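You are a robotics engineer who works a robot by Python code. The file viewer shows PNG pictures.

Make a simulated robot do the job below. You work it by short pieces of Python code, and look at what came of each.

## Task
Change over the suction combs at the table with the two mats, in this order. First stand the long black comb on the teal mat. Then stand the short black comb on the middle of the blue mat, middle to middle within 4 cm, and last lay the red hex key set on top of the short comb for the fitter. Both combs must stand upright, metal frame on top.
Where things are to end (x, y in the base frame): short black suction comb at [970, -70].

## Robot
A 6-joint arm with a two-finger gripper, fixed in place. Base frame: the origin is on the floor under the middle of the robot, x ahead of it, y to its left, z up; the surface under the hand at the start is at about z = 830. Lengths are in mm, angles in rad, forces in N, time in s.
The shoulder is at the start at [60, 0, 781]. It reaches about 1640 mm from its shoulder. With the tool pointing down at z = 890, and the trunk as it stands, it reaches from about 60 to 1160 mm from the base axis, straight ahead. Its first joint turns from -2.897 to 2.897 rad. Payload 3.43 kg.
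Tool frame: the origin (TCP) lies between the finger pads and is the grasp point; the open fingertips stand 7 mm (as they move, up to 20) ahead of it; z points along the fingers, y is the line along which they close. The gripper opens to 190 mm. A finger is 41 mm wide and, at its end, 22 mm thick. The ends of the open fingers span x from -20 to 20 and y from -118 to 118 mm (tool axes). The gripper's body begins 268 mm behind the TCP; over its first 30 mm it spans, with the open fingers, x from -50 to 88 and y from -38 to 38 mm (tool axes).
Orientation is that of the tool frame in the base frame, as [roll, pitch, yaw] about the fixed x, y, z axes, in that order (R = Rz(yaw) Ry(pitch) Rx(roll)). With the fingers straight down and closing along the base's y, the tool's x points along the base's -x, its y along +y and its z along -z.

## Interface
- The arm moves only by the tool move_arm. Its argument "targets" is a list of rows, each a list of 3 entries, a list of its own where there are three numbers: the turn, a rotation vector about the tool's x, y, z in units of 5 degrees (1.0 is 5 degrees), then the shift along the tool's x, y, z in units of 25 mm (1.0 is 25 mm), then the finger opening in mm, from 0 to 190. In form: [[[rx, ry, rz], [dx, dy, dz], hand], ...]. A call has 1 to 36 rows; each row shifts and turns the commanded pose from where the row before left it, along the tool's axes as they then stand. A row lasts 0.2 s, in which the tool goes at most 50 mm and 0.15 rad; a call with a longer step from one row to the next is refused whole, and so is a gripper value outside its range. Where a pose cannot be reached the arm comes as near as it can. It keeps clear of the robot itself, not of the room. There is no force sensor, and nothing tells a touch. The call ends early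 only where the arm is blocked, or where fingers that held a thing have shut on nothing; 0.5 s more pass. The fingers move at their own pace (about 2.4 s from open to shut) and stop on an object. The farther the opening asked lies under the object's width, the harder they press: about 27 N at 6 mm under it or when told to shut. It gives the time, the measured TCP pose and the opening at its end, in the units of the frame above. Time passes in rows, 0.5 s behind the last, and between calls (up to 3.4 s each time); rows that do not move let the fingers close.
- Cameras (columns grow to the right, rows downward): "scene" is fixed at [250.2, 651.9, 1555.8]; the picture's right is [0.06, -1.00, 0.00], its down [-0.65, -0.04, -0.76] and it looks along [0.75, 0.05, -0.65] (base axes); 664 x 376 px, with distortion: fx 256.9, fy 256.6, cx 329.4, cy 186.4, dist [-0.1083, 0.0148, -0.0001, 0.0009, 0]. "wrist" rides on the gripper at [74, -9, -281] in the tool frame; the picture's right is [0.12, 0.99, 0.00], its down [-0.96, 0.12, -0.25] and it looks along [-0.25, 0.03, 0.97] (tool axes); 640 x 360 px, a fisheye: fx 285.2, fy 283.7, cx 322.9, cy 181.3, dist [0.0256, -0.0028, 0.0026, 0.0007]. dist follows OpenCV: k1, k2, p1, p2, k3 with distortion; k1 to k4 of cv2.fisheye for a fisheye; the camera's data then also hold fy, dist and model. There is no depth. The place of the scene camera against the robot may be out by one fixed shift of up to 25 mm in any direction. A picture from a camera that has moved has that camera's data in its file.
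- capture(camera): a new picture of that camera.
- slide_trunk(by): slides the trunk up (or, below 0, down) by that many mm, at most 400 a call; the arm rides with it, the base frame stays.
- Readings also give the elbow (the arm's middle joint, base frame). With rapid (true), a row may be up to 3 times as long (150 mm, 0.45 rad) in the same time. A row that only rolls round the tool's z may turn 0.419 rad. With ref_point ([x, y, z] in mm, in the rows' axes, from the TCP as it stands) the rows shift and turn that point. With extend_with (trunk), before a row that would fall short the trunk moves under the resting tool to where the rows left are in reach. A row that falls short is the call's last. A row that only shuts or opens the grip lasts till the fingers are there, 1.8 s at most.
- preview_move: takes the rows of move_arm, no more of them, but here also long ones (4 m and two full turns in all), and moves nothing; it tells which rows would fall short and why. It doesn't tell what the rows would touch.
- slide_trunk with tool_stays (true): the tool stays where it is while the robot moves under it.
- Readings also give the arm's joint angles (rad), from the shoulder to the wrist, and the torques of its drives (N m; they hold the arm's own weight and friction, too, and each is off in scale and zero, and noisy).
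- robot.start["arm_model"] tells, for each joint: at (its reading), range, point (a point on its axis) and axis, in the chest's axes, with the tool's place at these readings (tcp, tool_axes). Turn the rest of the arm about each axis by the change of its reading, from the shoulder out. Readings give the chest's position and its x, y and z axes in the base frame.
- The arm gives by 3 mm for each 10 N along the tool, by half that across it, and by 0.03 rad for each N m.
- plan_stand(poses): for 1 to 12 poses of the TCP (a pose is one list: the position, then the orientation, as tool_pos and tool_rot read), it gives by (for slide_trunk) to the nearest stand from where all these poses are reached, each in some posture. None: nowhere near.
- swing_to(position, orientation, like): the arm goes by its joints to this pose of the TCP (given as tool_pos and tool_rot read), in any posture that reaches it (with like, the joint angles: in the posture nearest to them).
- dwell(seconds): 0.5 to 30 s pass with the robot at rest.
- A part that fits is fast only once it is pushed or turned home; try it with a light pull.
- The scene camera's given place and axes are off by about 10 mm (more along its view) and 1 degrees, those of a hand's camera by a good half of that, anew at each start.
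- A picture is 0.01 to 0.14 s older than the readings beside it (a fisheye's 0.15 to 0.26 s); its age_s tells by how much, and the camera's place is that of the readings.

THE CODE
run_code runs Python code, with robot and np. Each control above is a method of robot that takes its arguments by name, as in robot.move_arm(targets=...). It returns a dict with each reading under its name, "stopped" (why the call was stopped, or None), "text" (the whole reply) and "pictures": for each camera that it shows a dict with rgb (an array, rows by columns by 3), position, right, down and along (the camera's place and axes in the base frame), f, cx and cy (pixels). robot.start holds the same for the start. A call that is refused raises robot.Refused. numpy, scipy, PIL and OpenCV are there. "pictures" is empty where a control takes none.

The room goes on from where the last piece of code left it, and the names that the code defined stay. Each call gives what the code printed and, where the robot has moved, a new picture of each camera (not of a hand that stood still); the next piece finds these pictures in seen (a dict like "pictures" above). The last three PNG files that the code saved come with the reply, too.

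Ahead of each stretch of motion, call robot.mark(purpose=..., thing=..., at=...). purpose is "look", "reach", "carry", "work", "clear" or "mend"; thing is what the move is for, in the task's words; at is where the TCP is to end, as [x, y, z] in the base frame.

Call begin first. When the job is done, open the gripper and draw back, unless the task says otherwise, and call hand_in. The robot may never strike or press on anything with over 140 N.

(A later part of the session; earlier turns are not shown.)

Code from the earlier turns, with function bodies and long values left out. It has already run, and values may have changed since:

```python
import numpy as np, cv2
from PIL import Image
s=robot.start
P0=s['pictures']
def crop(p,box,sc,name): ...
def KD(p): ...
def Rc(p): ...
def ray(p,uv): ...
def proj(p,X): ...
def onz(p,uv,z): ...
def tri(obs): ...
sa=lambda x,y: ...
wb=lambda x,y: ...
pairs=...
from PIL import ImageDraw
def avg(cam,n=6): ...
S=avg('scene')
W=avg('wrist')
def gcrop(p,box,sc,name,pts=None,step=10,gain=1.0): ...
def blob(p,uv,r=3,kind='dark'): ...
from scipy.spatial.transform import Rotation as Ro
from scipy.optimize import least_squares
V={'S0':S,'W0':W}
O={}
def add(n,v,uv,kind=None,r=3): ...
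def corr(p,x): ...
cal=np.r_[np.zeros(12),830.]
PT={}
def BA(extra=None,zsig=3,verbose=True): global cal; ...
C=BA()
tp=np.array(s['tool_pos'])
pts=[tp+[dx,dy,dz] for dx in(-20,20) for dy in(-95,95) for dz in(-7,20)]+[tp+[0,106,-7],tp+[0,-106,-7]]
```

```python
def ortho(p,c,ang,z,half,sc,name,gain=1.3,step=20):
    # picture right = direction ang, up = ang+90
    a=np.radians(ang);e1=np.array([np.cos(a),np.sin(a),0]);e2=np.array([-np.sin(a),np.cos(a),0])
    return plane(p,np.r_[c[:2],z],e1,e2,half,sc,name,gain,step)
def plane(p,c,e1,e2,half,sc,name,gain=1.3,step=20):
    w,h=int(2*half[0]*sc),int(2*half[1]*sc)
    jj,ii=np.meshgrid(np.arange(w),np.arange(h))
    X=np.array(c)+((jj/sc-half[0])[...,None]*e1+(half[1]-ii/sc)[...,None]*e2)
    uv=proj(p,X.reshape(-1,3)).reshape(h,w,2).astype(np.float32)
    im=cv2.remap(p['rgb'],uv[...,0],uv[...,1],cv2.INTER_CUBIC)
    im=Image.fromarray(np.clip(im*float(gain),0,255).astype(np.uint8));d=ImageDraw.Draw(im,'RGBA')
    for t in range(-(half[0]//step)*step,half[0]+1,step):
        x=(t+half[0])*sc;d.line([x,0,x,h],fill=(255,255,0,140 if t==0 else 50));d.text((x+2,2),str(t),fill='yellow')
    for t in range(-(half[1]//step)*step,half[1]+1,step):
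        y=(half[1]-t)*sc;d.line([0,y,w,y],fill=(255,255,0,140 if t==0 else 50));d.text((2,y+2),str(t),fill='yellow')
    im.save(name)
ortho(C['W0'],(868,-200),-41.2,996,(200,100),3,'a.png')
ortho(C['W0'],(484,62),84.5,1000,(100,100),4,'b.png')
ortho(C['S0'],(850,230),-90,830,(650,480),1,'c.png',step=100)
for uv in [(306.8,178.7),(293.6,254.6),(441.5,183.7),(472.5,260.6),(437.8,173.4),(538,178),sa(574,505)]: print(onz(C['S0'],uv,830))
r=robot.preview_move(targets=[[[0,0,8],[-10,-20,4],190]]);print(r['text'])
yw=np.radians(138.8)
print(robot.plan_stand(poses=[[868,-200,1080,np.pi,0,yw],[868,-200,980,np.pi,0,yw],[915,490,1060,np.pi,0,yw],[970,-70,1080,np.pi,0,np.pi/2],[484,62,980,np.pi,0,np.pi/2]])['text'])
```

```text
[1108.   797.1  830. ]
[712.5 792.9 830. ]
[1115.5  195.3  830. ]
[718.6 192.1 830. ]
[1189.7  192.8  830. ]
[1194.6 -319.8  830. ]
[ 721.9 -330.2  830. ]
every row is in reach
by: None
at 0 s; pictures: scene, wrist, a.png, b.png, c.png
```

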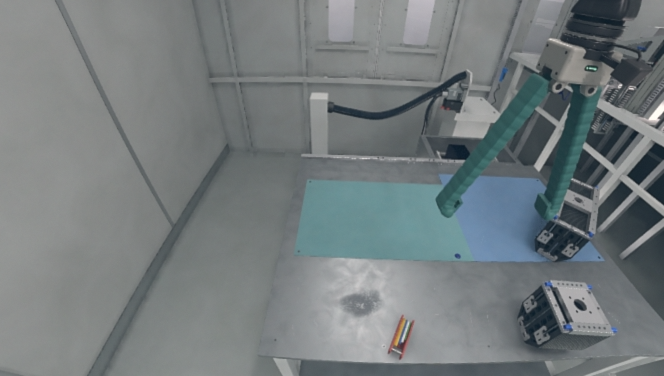

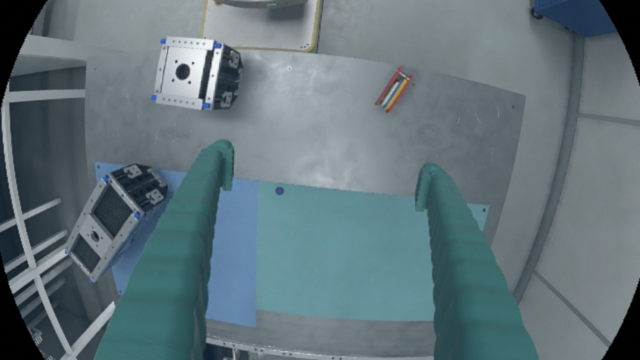

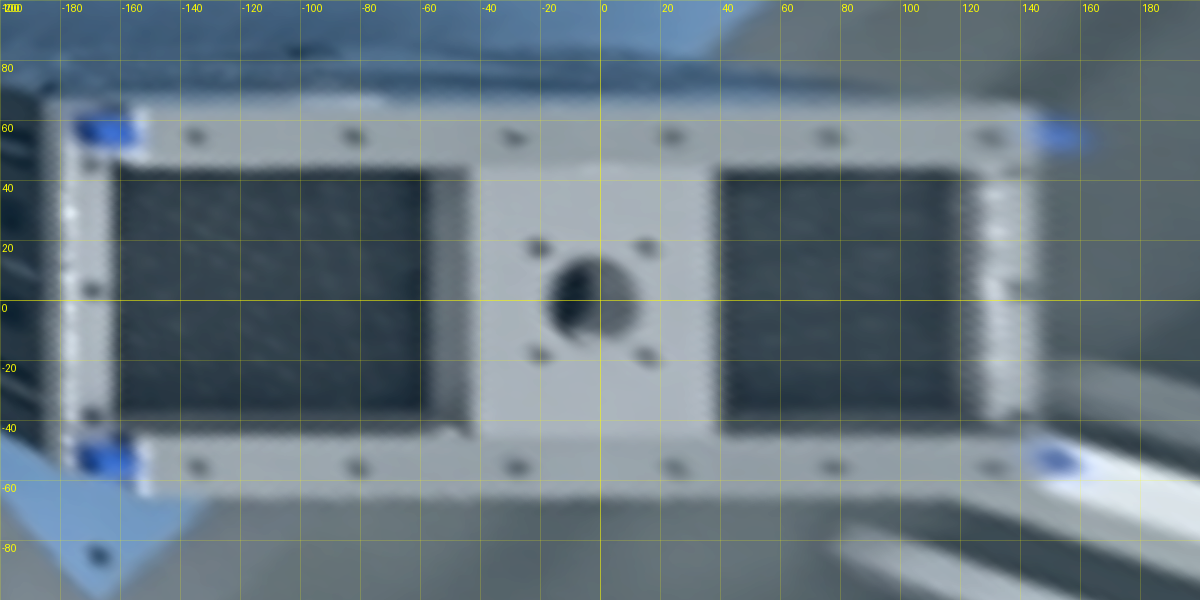

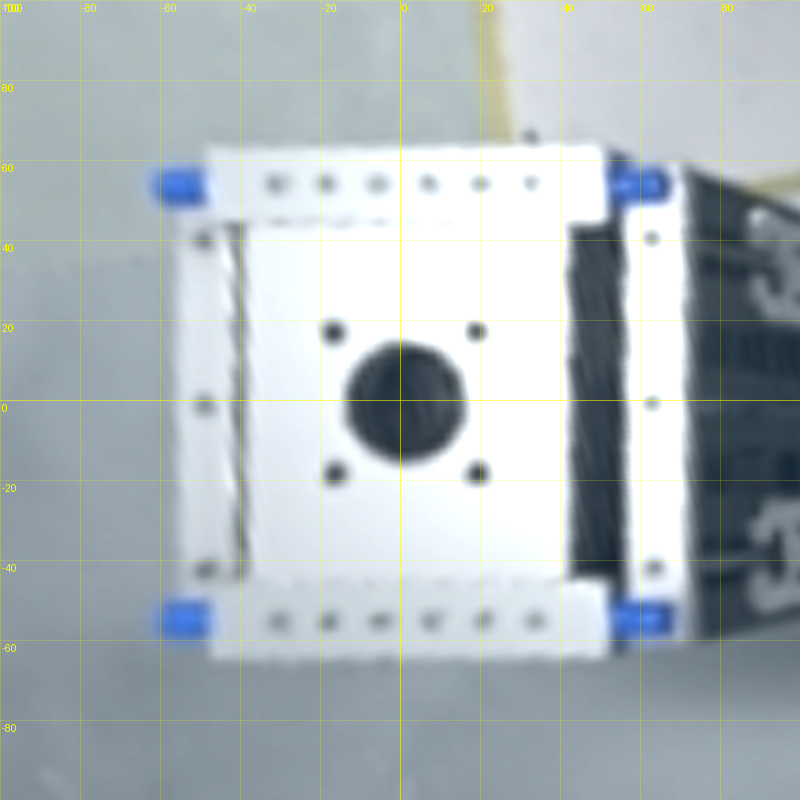

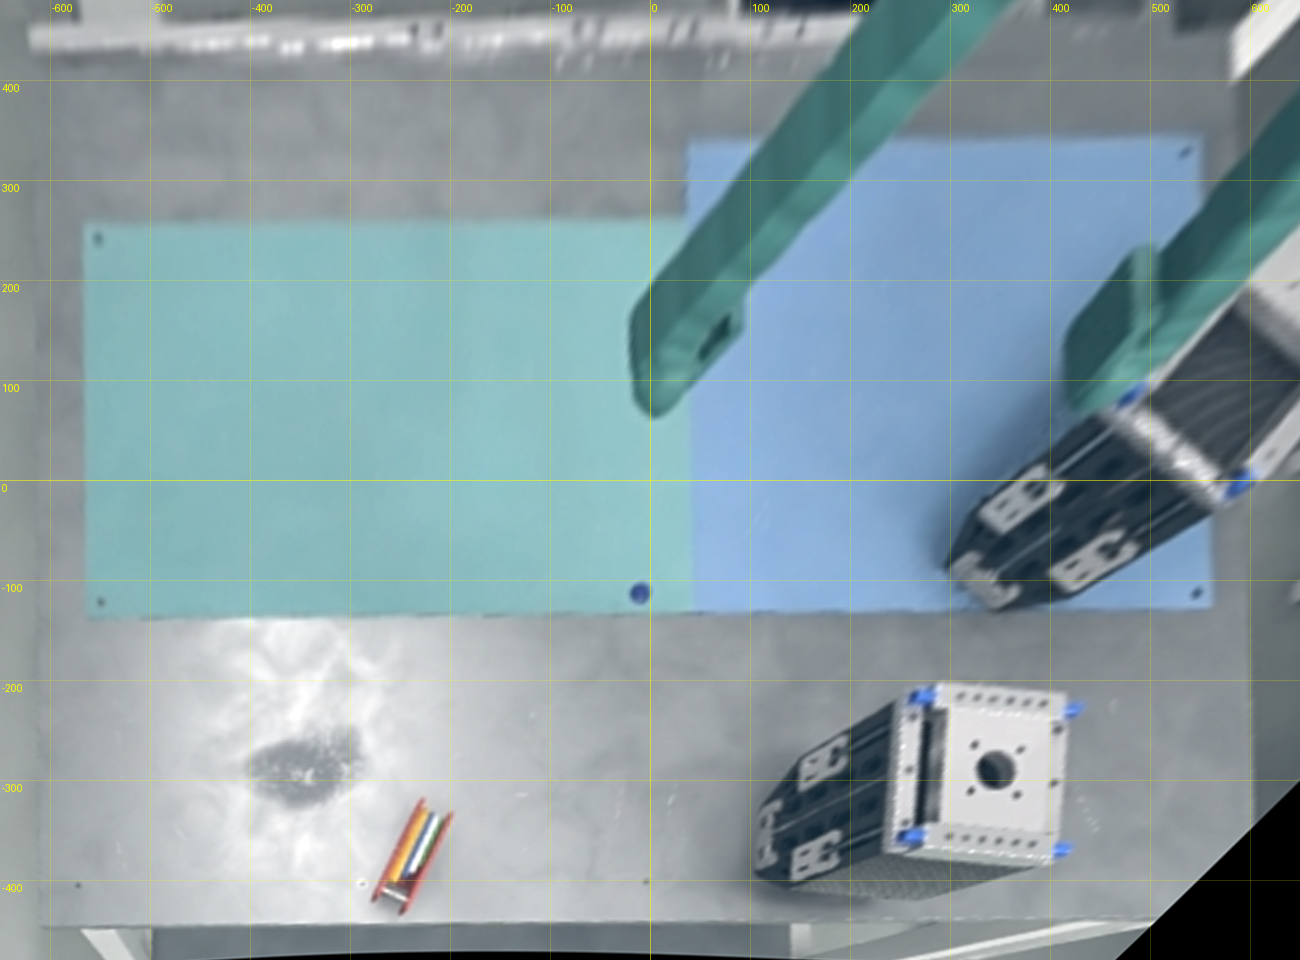

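```python
for p in [[868,-200,1080,np.pi,0,yw],[868,-200,980,np.pi,0,yw],[915,490,1060,np.pi,0,yw],[915,490,1020,np.pi,0,yw],[900,450,1040,np.pi,0,yw],[970,-70,1080,np.pi,0,np.pi/2],[970,-70,1080,np.pi,0,-np.pi/2],[970,-70,1040,np.pi,0,np.pi/2],[484,62,980,np.pi,0,np.pi/2],[484,62,980,np.pi,0,-np.pi/2],[470,470,845,np.pi,0,2.7]]:
    print(p,robot.plan_stand(poses=[p])['text'])
```

```text
[868, -200, 1080, 3.141592653589793, 0, np.float64(2.4225170017681297)] by: 0.0
[868, -200, 980, 3.141592653589793, 0, np.float64(2.4225170017681297)] by: 0.0
[915, 490, 1060, 3.141592653589793, 0, np.float64(2.4225170017681297)] by: None
[915, 490, 1020, 3.141592653589793, 0, np.float64(2.4225170017681297)] by: None
[900, 450, 1040, 3.141592653589793, 0, np.float64(2.4225170017681297)] by: None
[970, -70, 1080, 3.141592653589793, 0, 1.5707963267948966] by: 0.0
[970, -70, 1080, 3.141592653589793, 0, -1.5707963267948966] by: 0.0
[970, -70, 1040, 3.141592653589793, 0, 1.5707963267948966] by: 0.0
[484, 62, 980, 3.141592653589793, 0, 1.5707963267948966] by: 0.0
[484, 62, 980, 3.141592653589793, 0, -1.5707963267948966] by: 0.0
[470, 470, 845, 3.141592653589793, 0, 2.7] by: 0.0
at 0 s; pictures: scene, wrist
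```

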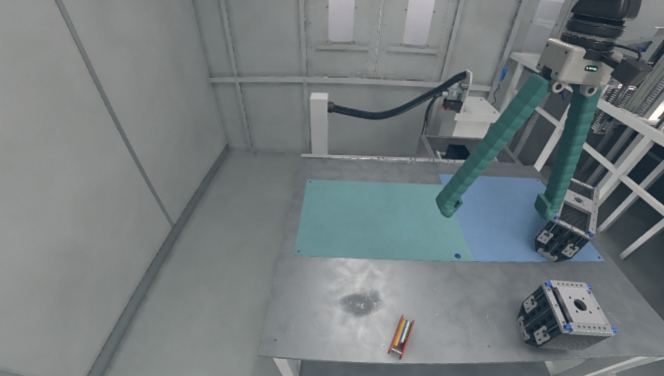

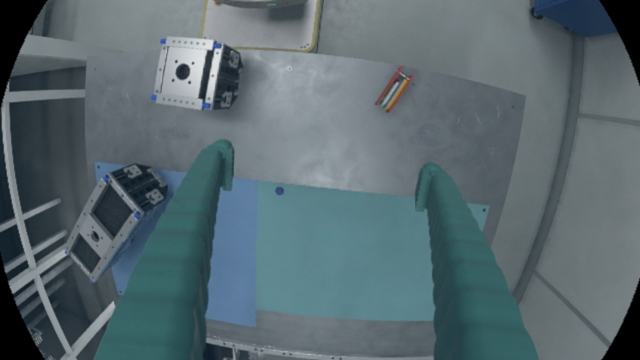

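```python
def Rof(rpy): return Ro.from_euler('xyz',rpy)
def down(yawdeg): return Rof([np.pi,0,np.radians(yawdeg)])
cur={'p':np.array(s['tool_pos'],float),'R':Rof(s['tool_rot']),'w':190.}
def row(p0,R0,p1,R1,w):
    return [[float(v) for v in np.degrees((R0.inv()*R1).as_rotvec())/5],[float(v) for v in R0.inv().apply(np.array(p1,float)-p0)/25],float(w)]
def prev(poses):
    p,R=cur['p'],cur['R'];rows=[]
    for p1,R1 in poses: rows.append(row(p,R,p1,R1,cur['w']));p,R=np.array(p1,float),R1
    return robot.preview_move(targets=rows)['text']
for p,y in [((915,490,1060),138.8),((915,490,1020),138.8),((900,450,1040),138.8),((900,450,1040),180),((900,450,1040),90),((900,400,1040),138.8),((850,450,1040),90),((900,450,980),138.8)]:
    print(p,y,prev([(p,down(y))]),robot.plan_stand(poses=[list(p)+[np.pi,0,np.radians(y)]])['text'])
```

```text
(915, 490, 1060) 138.8 every row is in reach by: None
(915, 490, 1020) 138.8 every row is in reach by: None
(900, 450, 1040) 138.8 every row is in reach by: None
(900, 450, 1040) 180 every row is in reach by: None
(900, 450, 1040) 90 every row is in reach by: None
(900, 400, 1040) 138.8 every row is in reach by: 0.0
(850, 450, 1040) 90 every row is in reach by: 0.0
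(900, 450, 980) 138.8 every row is in reach by: 0.0
at 0 s; pictures: scene, wrist
```

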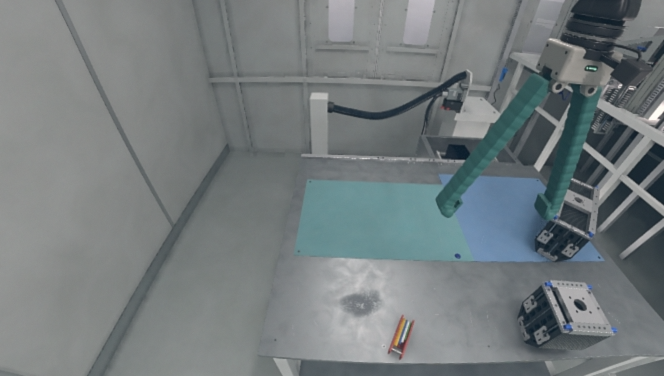

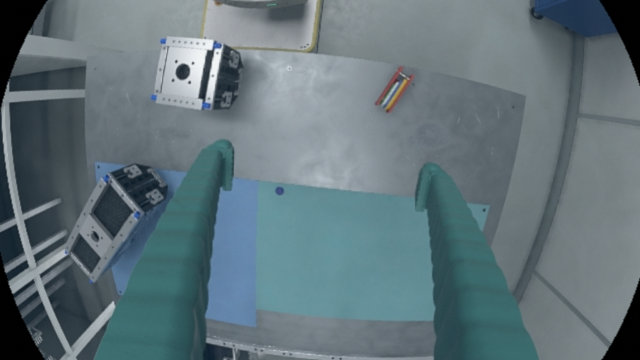

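```python
for uv in [(60,201),(67,232),(65,241)]: print('rack foot W',onz(C['W0'],uv,0))
for uv in [(620,257),(598,230),(536,168)]: print('rack foot S',onz(C['S0'],uv,0))
from scipy.spatial.transform import Slerp
from scipy.ndimage import gaussian_filter1d
def plan(wps,vmax=42,acc=14,blend=25,wend=None,vend=None):
    """wps: list of (pos,R,width). rounded corners, smooth speed. returns list of (p,R,w)"""
    P=[cur['p']]+[np.array(w[0],float) for w in wps];Rs=[cur['R']]+[w[1] for w in wps];Ws=[cur['w']]+[w[2] for w in wps]
    L=[max(np.linalg.norm(P[i+1]-P[i]),(Rs[i].inv()*Rs[i+1]).magnitude()*vmax/0.135,1e-3) for i in range(len(wps))]
    sk=np.r_[0,np.cumsum(L)];T=sk[-1];sl=Slerp(sk,Ro.concatenate(Rs));P=np.array(P)
    lin=lambda t:np.array([np.interp(t,sk,P[:,k]) for k in range(3)])
    def pos(t):
        for i in range(1,len(sk)-1):
            b=min(blend,L[i-1]/2,L[i]/2)
            if abs(t-sk[i])<b:
                u=(t-sk[i]+b)/(2*b);return (1-u)**2*lin(sk[i]-b)+2*u*(1-u)*P[i]+u*u*lin(sk[i]+b)
        return lin(t)
    dec=vend or acc
    n=1
    while True:
        v=np.minimum(np.minimum(acc*(np.arange(n)+.6),dec*(n-np.arange(n)-.4)),vmax)
        if v.sum()>=T:break
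        n+=1
    ts=np.minimum(np.cumsum(v)*T/v.sum(),T)
    return [(pos(t),sl(t),float(np.interp(t,sk,Ws))) for t in ts]
def torows(path):
    p,R=cur['p'],cur['R'];rows=[]
    for p1,R1,w in path: rows.append(row(p,R,p1,R1,w));p,R=p1,R1
    return rows
last=s
def run(path):
    global last
    rows=torows(path); assert len(rows)<=36,len(rows)
    t=robot.preview_move(targets=rows)['text']
    assert 'every row is in reach' in t,t
    last=robot.move_arm(targets=rows)
    cur['p'],cur['R'],cur['w']=path[-1]
    print(len(rows),'rows; stopped:',last['stopped']);print(last['text'])
    print('err',np.array(last['tool_pos'])-cur['p'],np.degrees((Rof(last['tool_rot'])*cur['R'].inv()).as_rotvec()))
    return last
pa=plan([((866,-198,1055),down(138.8),190)],vmax=45)
print(len(pa),robot.preview_move(targets=torows(pa))['text'])
```

```text
rack foot W [ 1328.5 -1647.5     0. ]
rack foot W [ 1591.5 -1628.2     0. ]
rack foot W [ 1687.  -1686.1     0. ]
rack foot S [ 1307.6 -1625.3     0. ]
rack foot S [ 1587.9 -1626.7     0. ]
rack foot S [ 2463.3 -1506.5     0. ]
17 every row is in reach
at 0 s; pictures: scene, wrist
```

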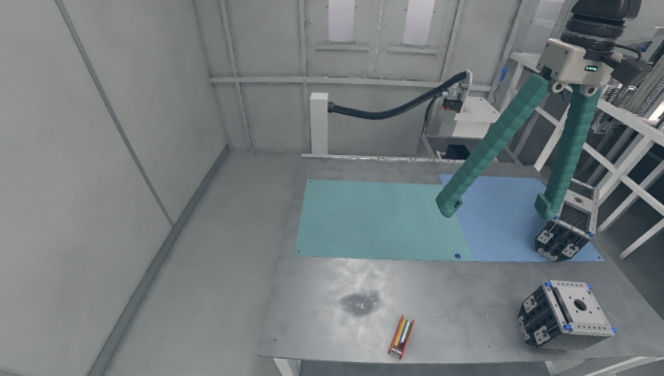

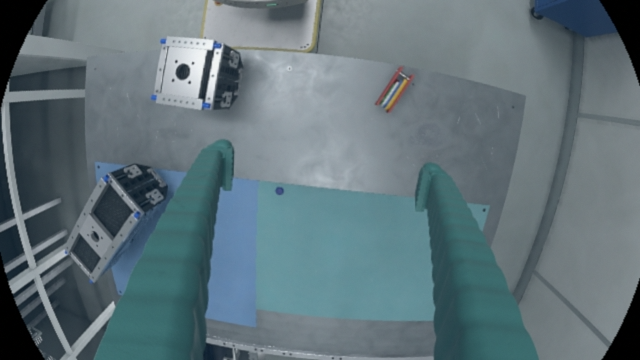

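```python
robot.mark(purpose='reach',thing='long black comb',at=[866,-198,982])
run(pa)
V['W1']=avg('wrist');V['S1']=avg('scene')
C['W1']=corr(V['W1'],cal);C['S1']=corr(V['S1'],cal)
gcrop(V['W1'],(200,30,460,340),4,'a.png')
ortho(C['W1'],(866,-198),-41.2,996,(200,130),3,'b.png',gain=1)
gcrop(V['S1'],(520,140,640,270),8,'c.png',gain=1.3)
```

```text
17 rows; stopped: None
time_s: 3.9
tool_pos: [866.8, -198.7, 1056.5]
tool_rot: [3.142, 0.001, 2.42]
width: 190.0
joint angles: [0.243, 0.401, 0.0, 1.15, 0.0, 1.59, 0.48]
joint torques: [-3.83, -57.05, -1.81, -17.55, -0.4, 0.02, -0.32]
elbow: [372.5, -78.2, 1416.0]
joints allow a turn about the tool's z of: [2.443, -3.491]
trunk travel left (down, up): [-156.0, 84.0]
chest position: [0.3, -0.2, 781.8]
chest axes: [[1.0, 0.0, 0.0], [0.0, 1.0, 0.0001], [0.0, -0.0001, 1.0]]
err [ 0.8 -0.7  1.5] [-0.1 -0.  -0.1]
at 4 s; pictures: scene, wrist, a.png, b.png, c.png
```

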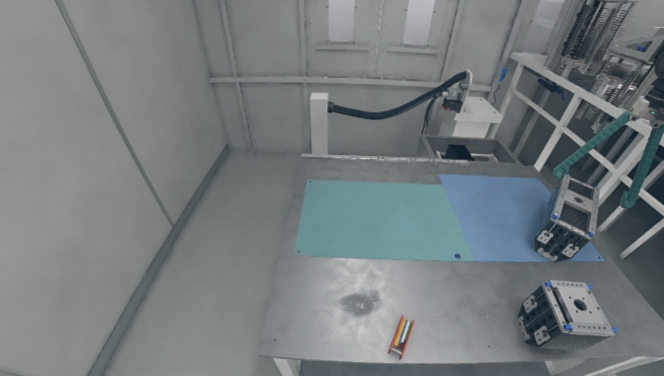

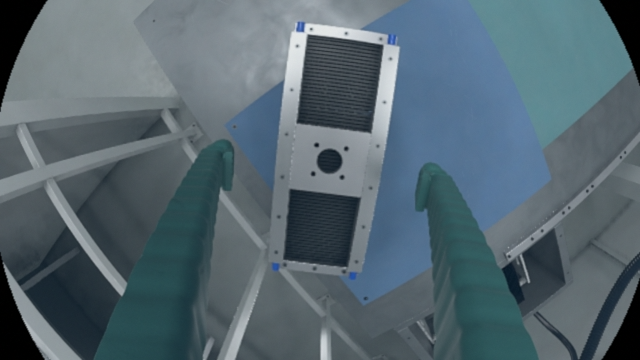

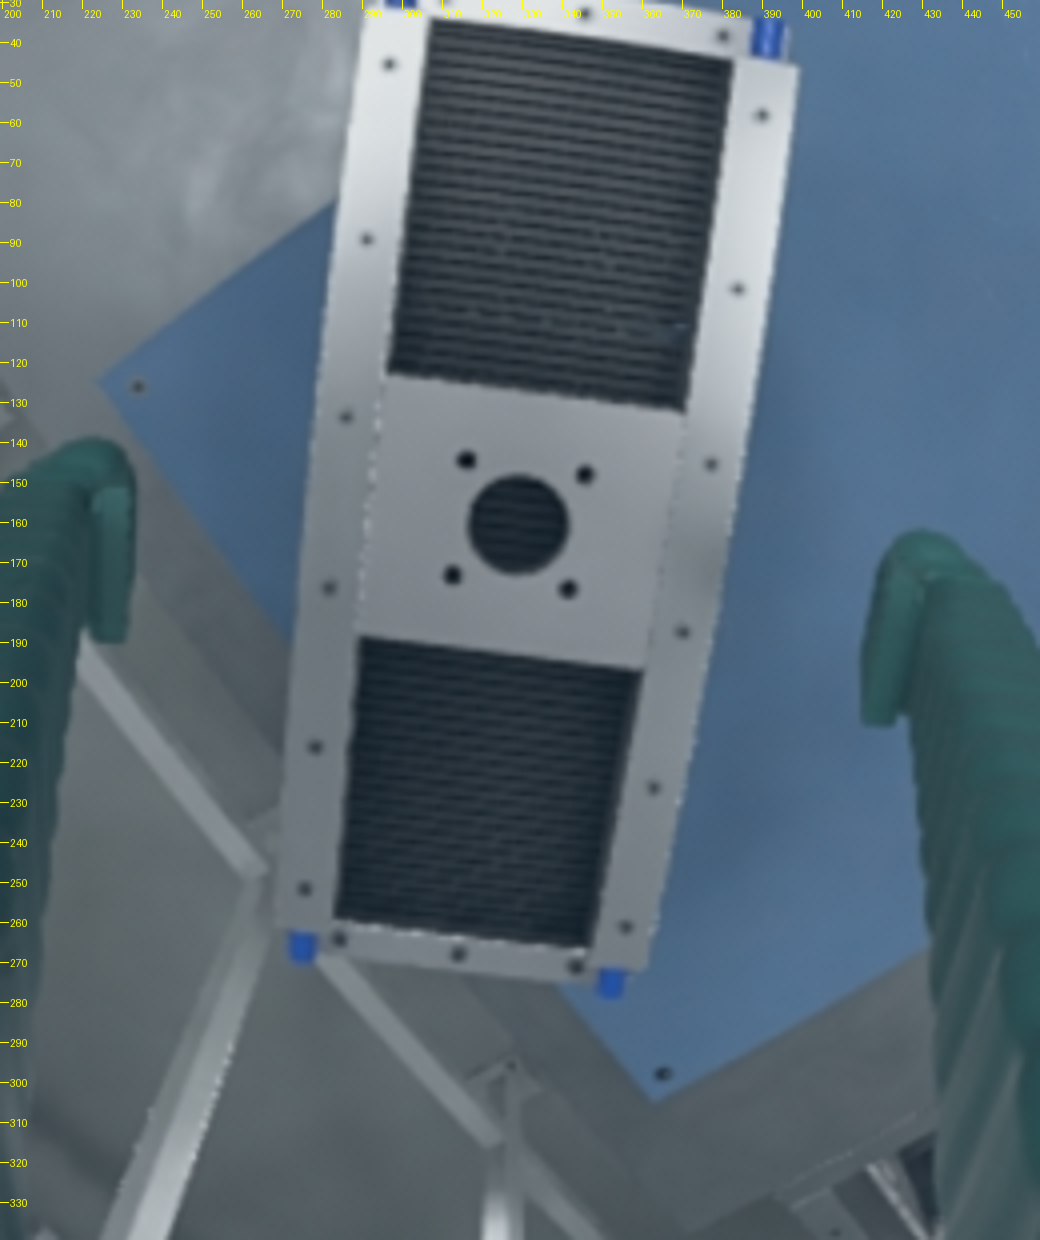

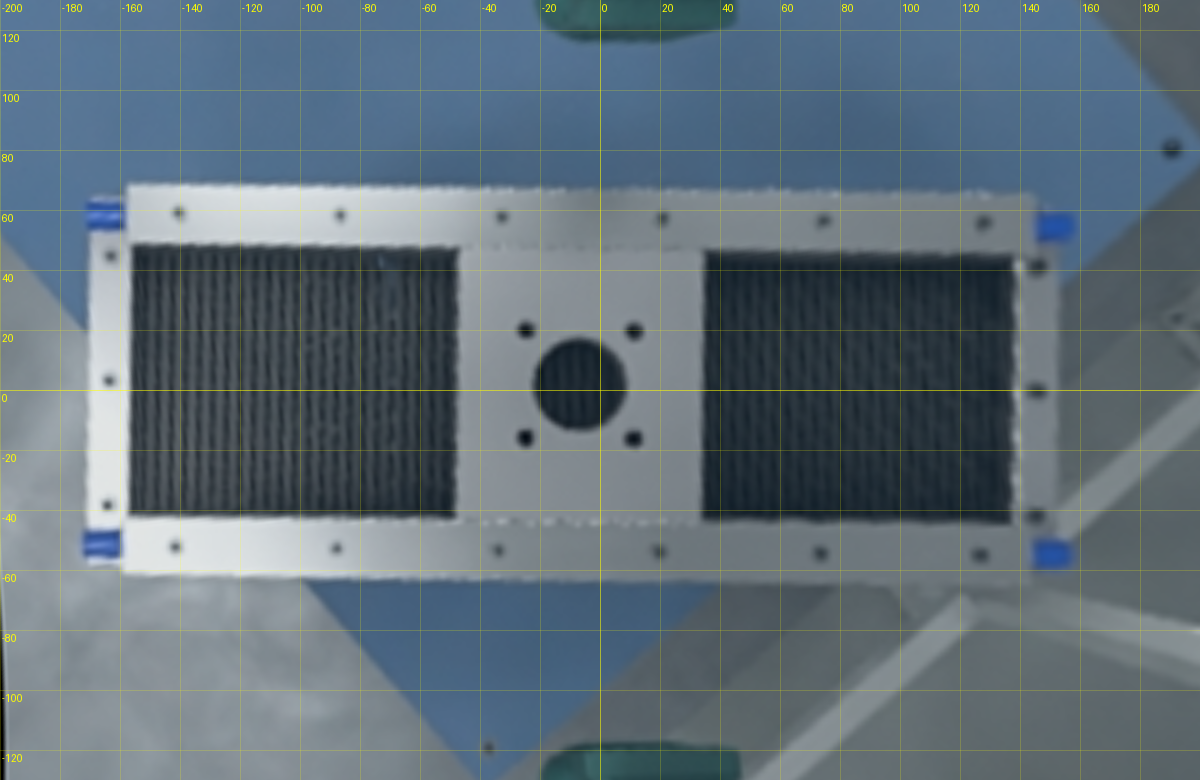

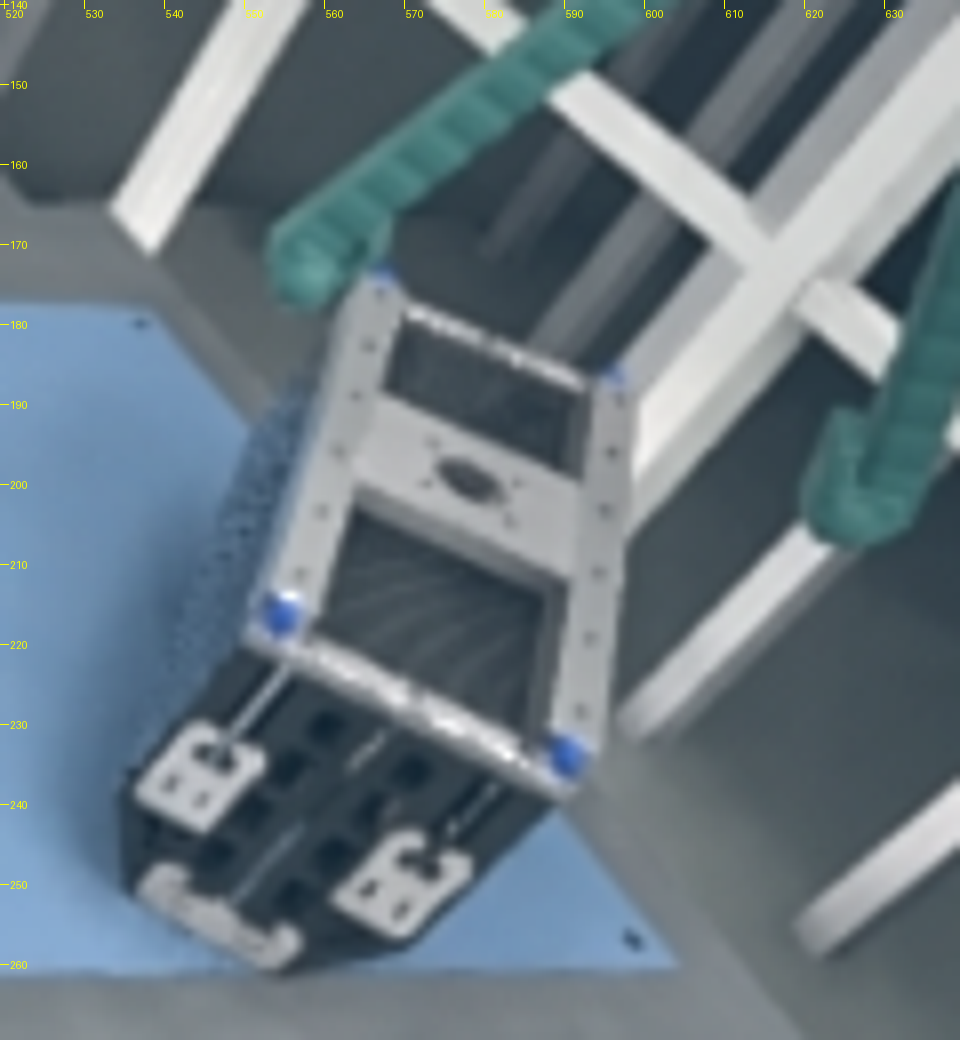

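```python
add('Tb1','W1',(233.8,126),'dark',3);add('Tb2','W1',(365.3,298),'dark',3)
add('Tb2','W0',(119.9,291.3)); add('Tb2','S0',(537,179.9))
add('Tbc','W1',(550.5,178.5))
Lw1={'r1':(390,58),'r2':(384,101.6),'r3':(377.3,145.6),'r4':(370.2,187.5),'r5':(363,226.4),'r6':(356,261.3),'q1':(296.8,45.4),'q2':(291.2,89.3),'q3':(286,133.6),'q4':(281.8,176.3),'q5':(278.3,216.2),'q6':(275.7,251.7),
'h1':(316.2,144.5),'h2':(345.8,148.1),'h3':(341.6,176.7),'h4':(312.7,173.3)}
Lw0={'r1':(130,221.6),'r2':(120.8,234.7),'r3':(112.3,246.6),'r4':(105,257.7),'r5':(98.5,267.7),'r6':(92.5,276.8),'q1':(99.8,185.7),'q2':(91.3,200.2),'q3':(84.1,213.6),'q4':(77.6,225.6),'q5':(72,237),'q6':(66.8,247.4),'h1':(92.2,226.6),'h2':(101.4,237.4),'h3':(96.6,245.3),'h4':(87.5,234.6)}
Ls1={'r1':(557,211.3),'r2':(559.7,203.3),'r3':(562,195.8),'r4':(564,189),'r5':(565.7,182.6),'q1':(592.1,228.3),'q2':(593.3,219.2),'q3':(594.4,211.1),'q4':(595.1,203.2),'q5':(596,196),'q6':(596.9,189.4),'h1':(583.3,204.7),'h2':(572.9,200.1),'h3':(573.6,195),'h4':(584.2,200)}
for k in Lw1:
    add('l'+k,'W1',Lw1[k],'dark',4);add('l'+k,'W0',Lw0[k])
    if k in Ls1: add('l'+k,'S1',Ls1[k])
for k in('la','lb','lc','lh'):O.pop(k)
C=BA()
Lp=np.array([PT['l'+k] for k in Lw1]);print(Lp.mean(0))
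d=PT['lr6']+PT['lq6']-PT['lr1']-PT['lq1'];print(np.degrees(np.arctan2(d[1],d[0])))
lc=Lp.mean(0);la=np.arctan2(d[1],d[0]);e1=np.array([np.cos(la),np.sin(la),0]);e2=np.array([-e1[1],e1[0],0]);ez=np.array([0,0,1.])
plane(C['S1'],np.r_[(lc-163*e1)[:2],930],-e2,ez,(100,110),4,'a.png',1.6)
plane(C['W0'],np.r_[(lc-163*e1)[:2],930],-e2,ez,(100,110),4,'b.png',1.6)
gcrop(V['S1'],(510,270,625,360),9,'c.png',gain=1.4)
```

```text
scene [-14.2   5.9  -1.1] [0.1, 0.94, -0.14] wrist [ 0.1 -0.1  2.3] [-0.86, -0.74, -0.17] z 831.3 cost 14.817896901437408
T1 [451.6 803.6 831.4] {'S0': [-0.0, 0.1], 'W0': [-0.1, 0.1]}
T2 [452.3 520.2 831.3] {'S0': [-0.0, -0.0], 'W0': [-0.0, -0.0]}
T3 [454.5 237.3 831. ] {'S0': [0.1, -0.3], 'W0': [0.1, -0.2]}
Tteal1 [735.3 780.9 831.6] {'S0': [-0.3, 0.0], 'W0': [-0.3, -0.0]}
Tdisc [743.1 241.9 831.3] {'S0': [0.0, 0.1], 'W0': [-0.0, 0.1]}
Tb1 [ 741.1 -315.   831.9] {'S0': [-0.3, 0.2], 'W0': [-0.0, -0.2], 'W1': [0.0, 0.2]}
Tb2 [1190.9 -314.9  831.2] {'S0': [0.1, 0.0], 'W0': [-0.0, 0.1], 'W1': [0.1, -0.0]}
Tbc [1201.8  189.1  831. ] {'S0': [-0.1, 0.1], 'W0': [-0.3, 0.3], 'W1': [0.0, -0.2]}
Tbt [723.8 190.8 831.1] {'S0': [0.7, 0.2], 'W0': [0.4, 0.3]}
s++ [547.7 115.7 993.9] {'S0': [-0.0, -0.0], 'W0': [-0.0, -0.0]}
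s+- [536.4   3.3 996.4] {'S0': [-0.3, -0.1], 'W0': [-0.2, -0.2]}
s-+ [439.3 126.6 994.9] {'S0': [-0.0, -0.0], 'W0': [-0.0, -0.0]}
s-- [428.3  13.2 995.9] {'S0': [-0.2, -0.0], 'W0': [-0.2, -0.2]}
sh1 [507.7  82.2 999.2] {'S0': [0.1, 0.0], 'W0': [0.1, 0.1]}
sh2 [504.2  45.7 997.5] {'S0': [0.1, 0.0], 'W0': [0.0, 0.0]}
sh3 [469.3  50.  999.1] {'S0': [0.1, 0.0], 'W0': [0.1, 0.1]}
sh4 [ 472.5   86.2 1001.3] {'S0': [-0.1, -0.0], 'W0': [-0.1, -0.1]}
lr1 [ 802.   -64.2 1002.2] {'W1': [-0.1, -0.0], 'W0': [0.3, 0.1], 'S1': [0.2, -0.0]}
lr2 [ 841.2  -99.2 1002. ] {'W1': [-0.0, -0.0], 'W0': [0.0, 0.1], 'S1': [-0.0, -0.0]}
lr3 [ 880.5 -134.4 1002.3] {'W1': [-0.1, -0.1], 'W0': [0.0, 0.2], 'S1': [-0.1, 0.0]}
lr4 [ 919.8 -169.1 1002.3] {'W1': [-0.1, -0.1], 'W0': [-0.0, 0.1], 'S1': [-0.2, -0.1]}
lr5 [ 959.4 -204.3 1001.8] {'W1': [-0.0, -0.0], 'W0': [-0.0, 0.0], 'S1': [-0.1, -0.1]}
lr6 [ 998.5 -239.2 1002.1] {'W1': [-0.0, -0.0], 'W0': [0.0, 0.1]}
lq1 [ 730.  -145.4 1002.5] {'W1': [-0.0, -0.0], 'W0': [0.0, 0.1], 'S1': [0.0, 0.1]}
lq2 [ 769.2 -180.2 1003. ] {'W1': [0.0, -0.0], 'W0': [0.0, 0.1], 'S1': [0.1, 0.1]}
lq3 [ 808.4 -215.3 1002.5] {'W1': [0.1, 0.0], 'W0': [-0.1, -0.1], 'S1': [-0.0, -0.0]}
lq4 [ 847.6 -250.2 1002.4] {'W1': [0.1, 0.0], 'W0': [0.0, 0.1], 'S1': [0.2, 0.2]}
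lq5 [ 887.1 -285.3 1002.3] {'W1': [0.1, 0.0], 'W0': [-0.1, -0.1], 'S1': [0.1, 0.2]}
lq6 [ 926.1 -320.  1002.8] {'W1': [0.1, 0.0], 'W0': [-0.0, -0.1], 'S1': [0.0, -0.0]}
lh1 [ 839.1 -193.6 1001.8] {'W1': [-0.0, -0.0], 'W0': [0.0, 0.0], 'S1': [-0.0, -0.0]}
lh2 [ 862.3 -167.3 1001.4] {'W1': [-0.0, 0.0], 'W0': [0.0, -0.2], 'S1': [-0.1, -0.2]}
lh3 [ 888.9 -190.6 1001.6] {'W1': [0.1, 0.1], 'W0': [0.1, -0.3], 'S1': [0.3, -0.0]}
lh4 [ 865.5 -217.2 1001.7] {'W1': [-0.1, -0.0], 'W0': [0.2, -0.1], 'S1': [-0.0, -0.3]}
[ 864.1 -192.2 1002.2]
-41.686159790920506
at 4 s; pictures: a.png, b.png, c.png
```

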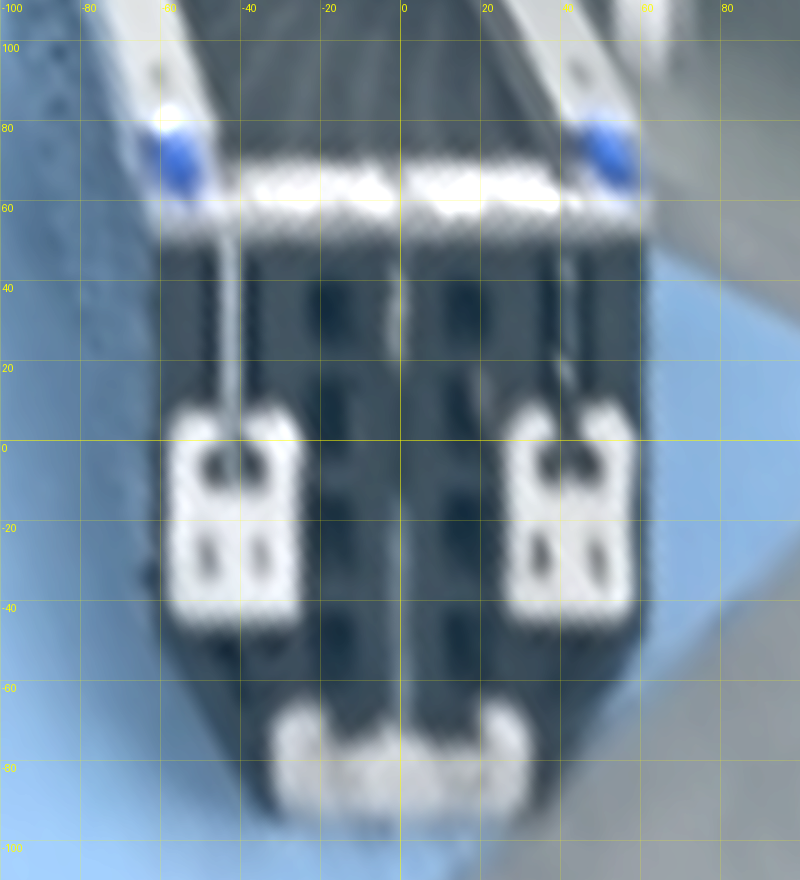

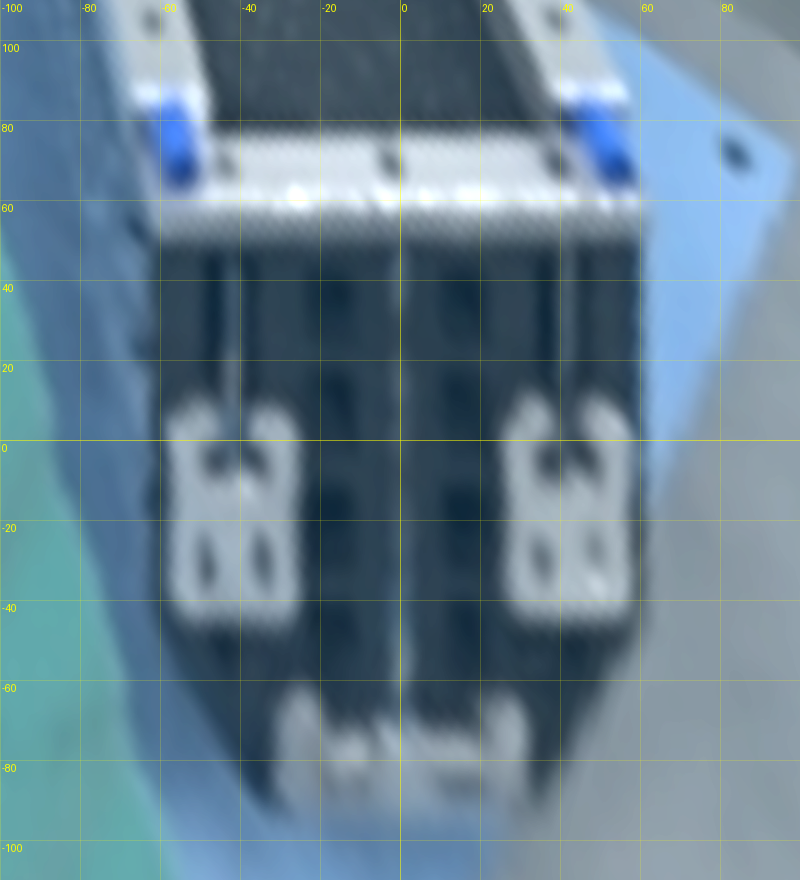

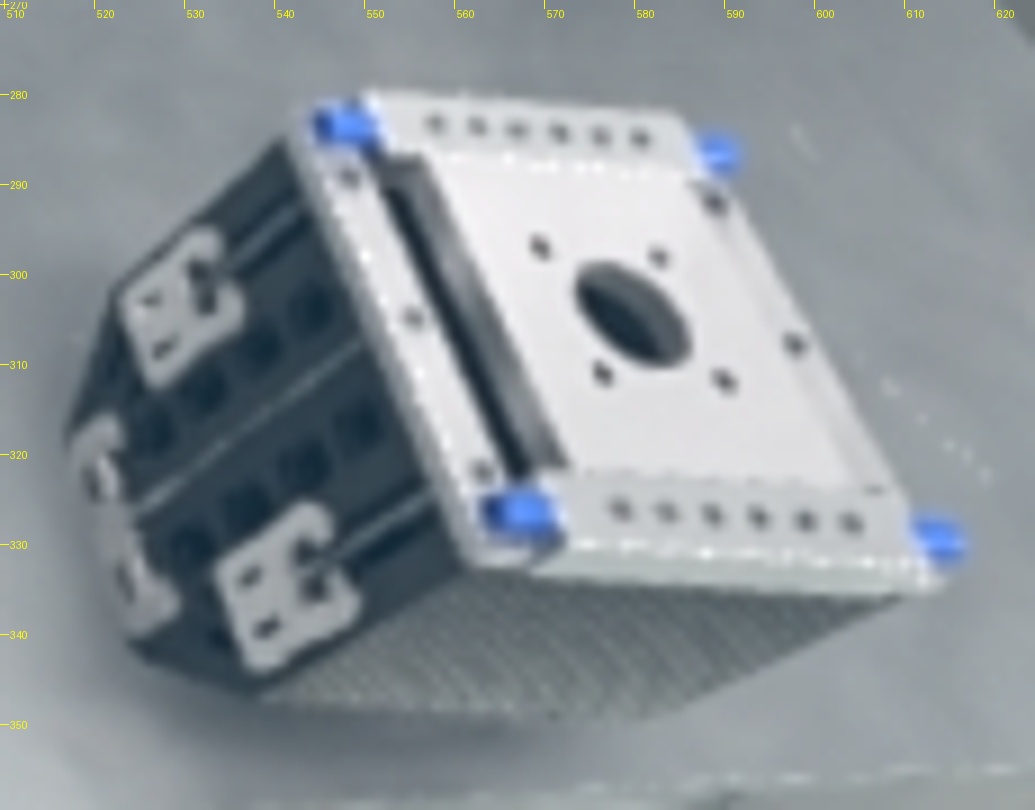

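```python
cur['p']=cur['p']+[1.0,-0.7,1.2]
cur['R']=down(138.75)
RL=down(138.3)
robot.mark(purpose='reach',thing='long black comb',at=[864,-192,985])
pa=plan([((864,-192.3,1020),RL,175),((864,-192.3,985),RL,165)],vmax=25,acc=12)
pa+=[(pa[-1][0],RL,112.)]
run(pa)
w=avg('wrist',3);sc=avg('scene',3)
gcrop(w,(200,30,460,300),4,'a.png');gcrop(sc,(520,140,640,270),8,'b.png',gain=1.3)
```

```text
6 rows; stopped: None
time_s: 6.5
tool_pos: [866.6, -189.5, 985.8]
tool_rot: [3.142, 0.001, 2.42]
width: 134.7
joint angles: [0.234, 0.391, 0.0, 1.307, 0.002, 1.443, 0.489]
joint torques: [1.03, -56.9, -1.46, -14.43, -2.73, 1.15, -0.27]
elbow: [361.6, -71.7, 1417.7]
joints allow a turn about the tool's z of: [2.443, -3.491]
trunk travel left (down, up): [-156.0, 84.0]
chest position: [0.5, -0.1, 781.8]
chest axes: [[1.0, 0.0008, -0.0002], [-0.0008, 1.0, -0.0001], [0.0002, 0.0001, 1.0]]
err [2.6 2.8 0.8] [-0.1 -0.   0.4]
at 6 s; pictures: scene, wrist, a.png, b.png
```

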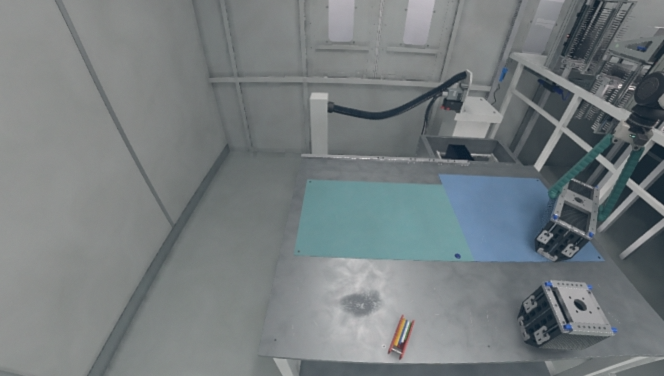

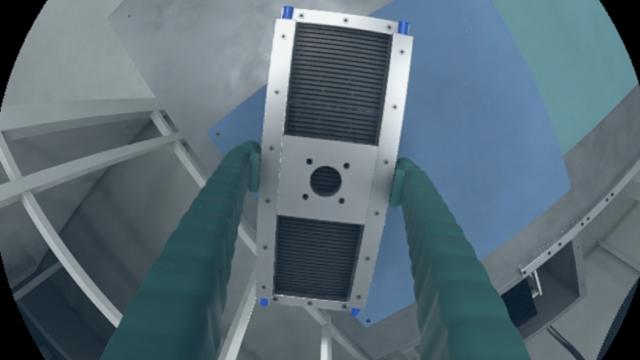

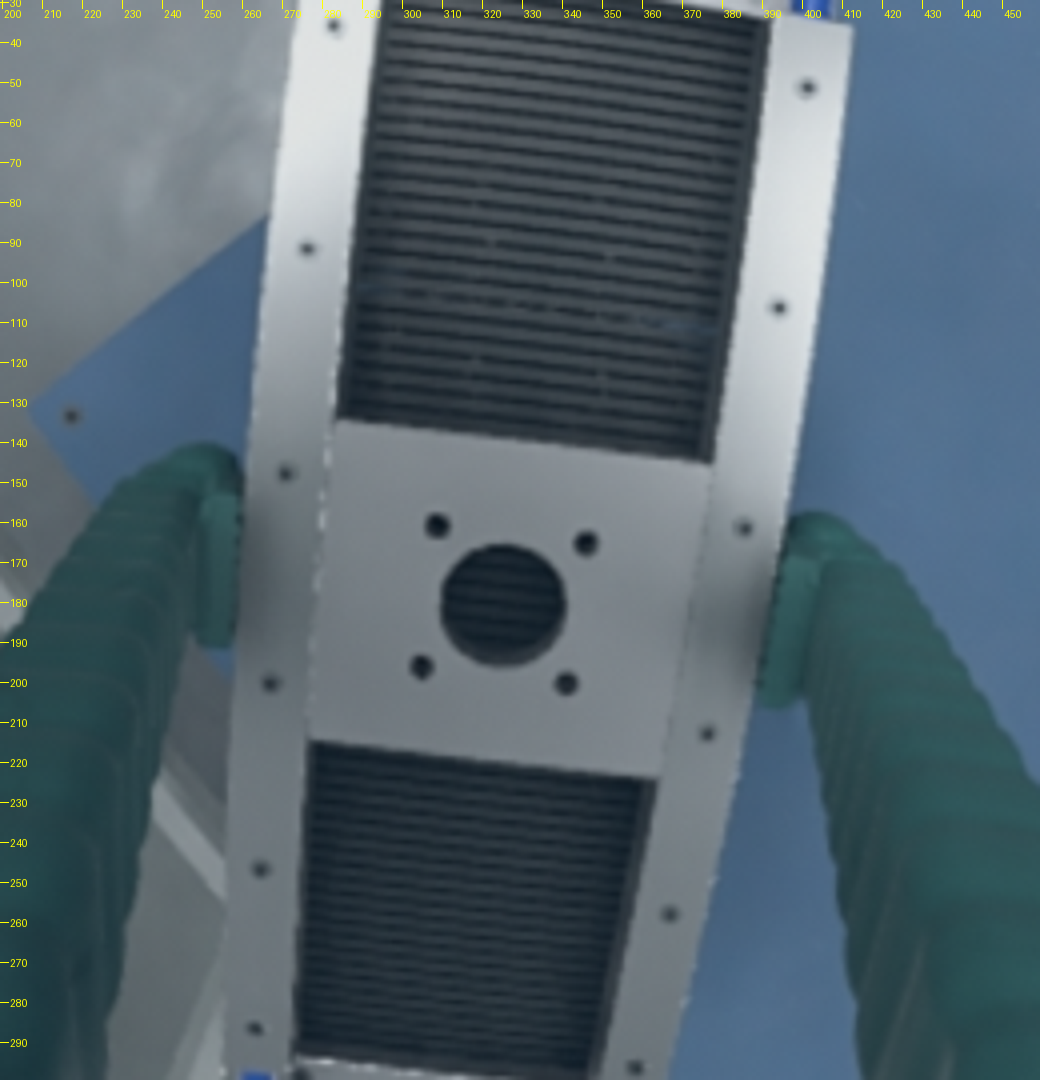

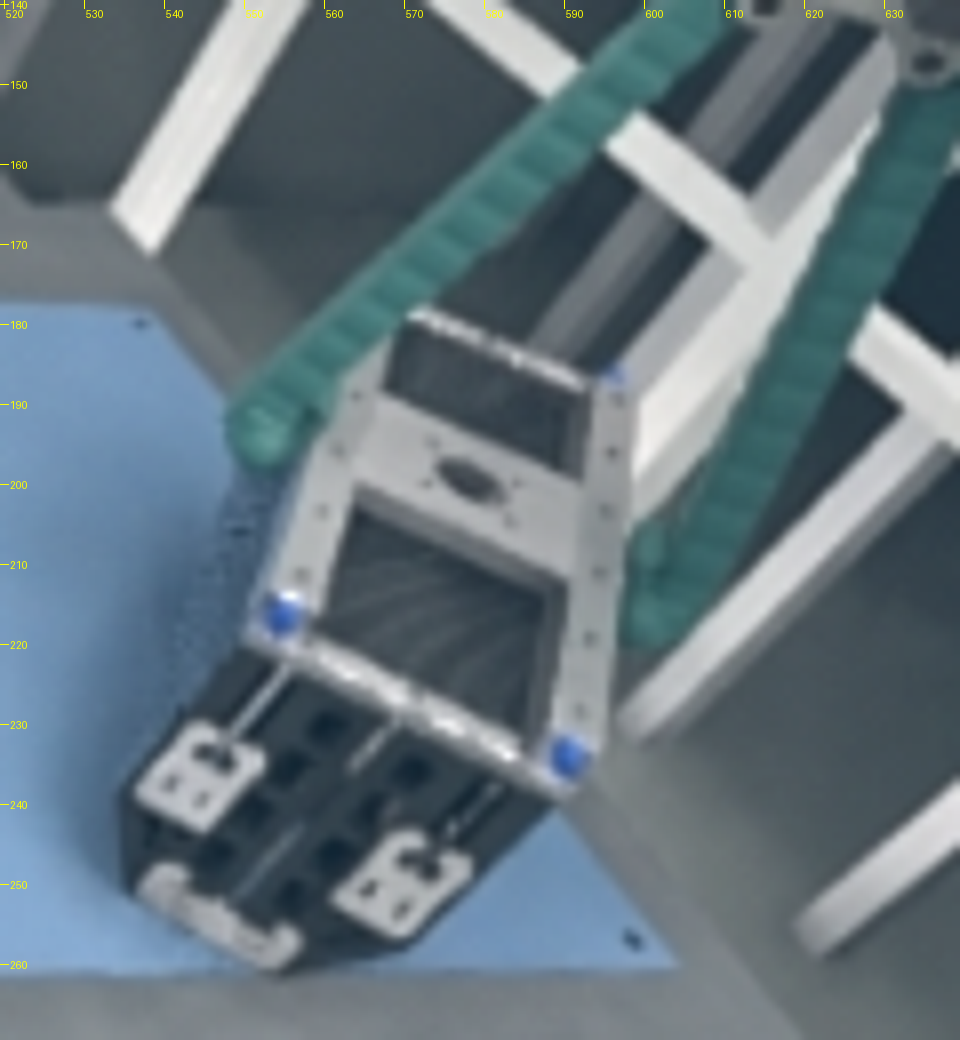

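```python
r=robot.capture(camera='wrist');print(r['text'])
V['W2']=avg('wrist',4)
c2=corr(V['W2'],cal)
Lm={k:np.array([(PT['l'+k]-lc)@e1,(PT['l'+k]-lc)@e2,0]) for k in Lw1}
def fitpose(c,model,p0,R0,r=4):
    obs={}
    for k,m in model.items():
        uv=proj(c,p0+R0.apply(m))[0]
        if 8<uv[0]<630 and 8<uv[1]<350:
            try: obs[k]=blob(c,blob(c,uv,r+2),r)
            except Exception as e: pass
    M=np.array([model[k] for k in obs]);U=np.array(list(obs.values()))
    f=lambda x:(proj(c,p0+x[:3]+(R0*Ro.from_rotvec(x[3:])).apply(M))-U).ravel()
    so=least_squares(f,np.zeros(6),loss='soft_l1',f_scale=.5)
    print('pos',p0+so.x[:3],'rot(deg, own axes)',np.degrees(so.x[3:]),'rms',np.sqrt(np.mean(so.fun**2)).round(2),len(obs))
    return p0+so.x[:3],R0*Ro.from_rotvec(so.x[3:])
RLo=Ro.from_euler('z',la)
fitpose(corr(V['W1'],cal),Lm,lc,RLo);fitpose(c2,Lm,lc,RLo)
print(V['W2']['position'],w['position'],last['pictures'].get('wrist',{}).get('position'))
```

```text
taken
pos [ 864.  -192.4 1002.3] rot(deg, own axes) [-0.8  0.4 -0.2] rms 2.21 16
pos [ 864.4 -190.3 1001.8] rot(deg, own axes) [-0.9  0.5  0.3] rms 2.54 16
[ 805.7 -149.1 1265.6] [ 805.7 -149.1 1265.6] None
at 6 s; pictures: none, as the robot has not moved
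```

```python
from scipy.ndimage import gaussian_filter,grey_closing
def spot(c,uv,r=5,size=9):
    g=gaussian_filter(c['rgb'].astype(float).mean(2),.7); bh=grey_closing(g,size=(size,size))-g
    b=gaussian_filter(bh,1.2);x,y=int(round(uv[0])),int(round(uv[1]))
    w=b[y-r:y+r+1,x-r:x+r+1];j,i=np.unravel_index(w.argmax(),w.shape);x+=i-r;y+=j-r
    w=np.clip(b[y-3:y+4,x-3:x+4]-.5*b[y,x],0,None);yy,xx=np.mgrid[y-3:y+4,x-3:x+4]
    return np.array([(w*xx).sum(),(w*yy).sum()])/w.sum()
def fitpose(c,model,p0,R0,r=4,ret=False):
    for it in range(2):
        obs={}
        for k,m in model.items():
            uv=proj(c,p0+R0.apply(m))[0]
            if 12<uv[0]<627 and 12<uv[1]<347: obs[k]=spot(c,uv,r if it==0 else 2)
        M=np.array([model[k] for k in obs]);U=np.array(list(obs.values()))
        f=lambda x:(proj(c,p0+x[:3]+(R0*Ro.from_rotvec(x[3:])).apply(M))-U).ravel()
        so=least_squares(f,np.zeros(6),loss='soft_l1',f_scale=.5)
        p0,R0=p0+so.x[:3],R0*Ro.from_rotvec(so.x[3:])
    print('pos',p0,'rpy deg',R0.as_euler('xyz',degrees=True),'rms',np.sqrt(np.mean(so.fun**2)).round(2),len(obs))
    return (p0,R0,obs) if ret else (p0,R0)
fitpose(corr(V['W1'],cal),Lm,lc,RLo);g0=fitpose(c2,Lm,lc,RLo)
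ortho(c2,g0[0],-41.7,1002,(60,110),5,'a.png',gain=1.4,step=10)
```

```text
pos [ 863.9 -192.3 1002.4] rpy deg [ -0.2  -0.1 -41.9] rms 0.08 16
pos [ 864.3 -190.3 1001.8] rpy deg [ -0.5   0.1 -41.3] rms 0.15 16
at 6 s; pictures: a.png
```

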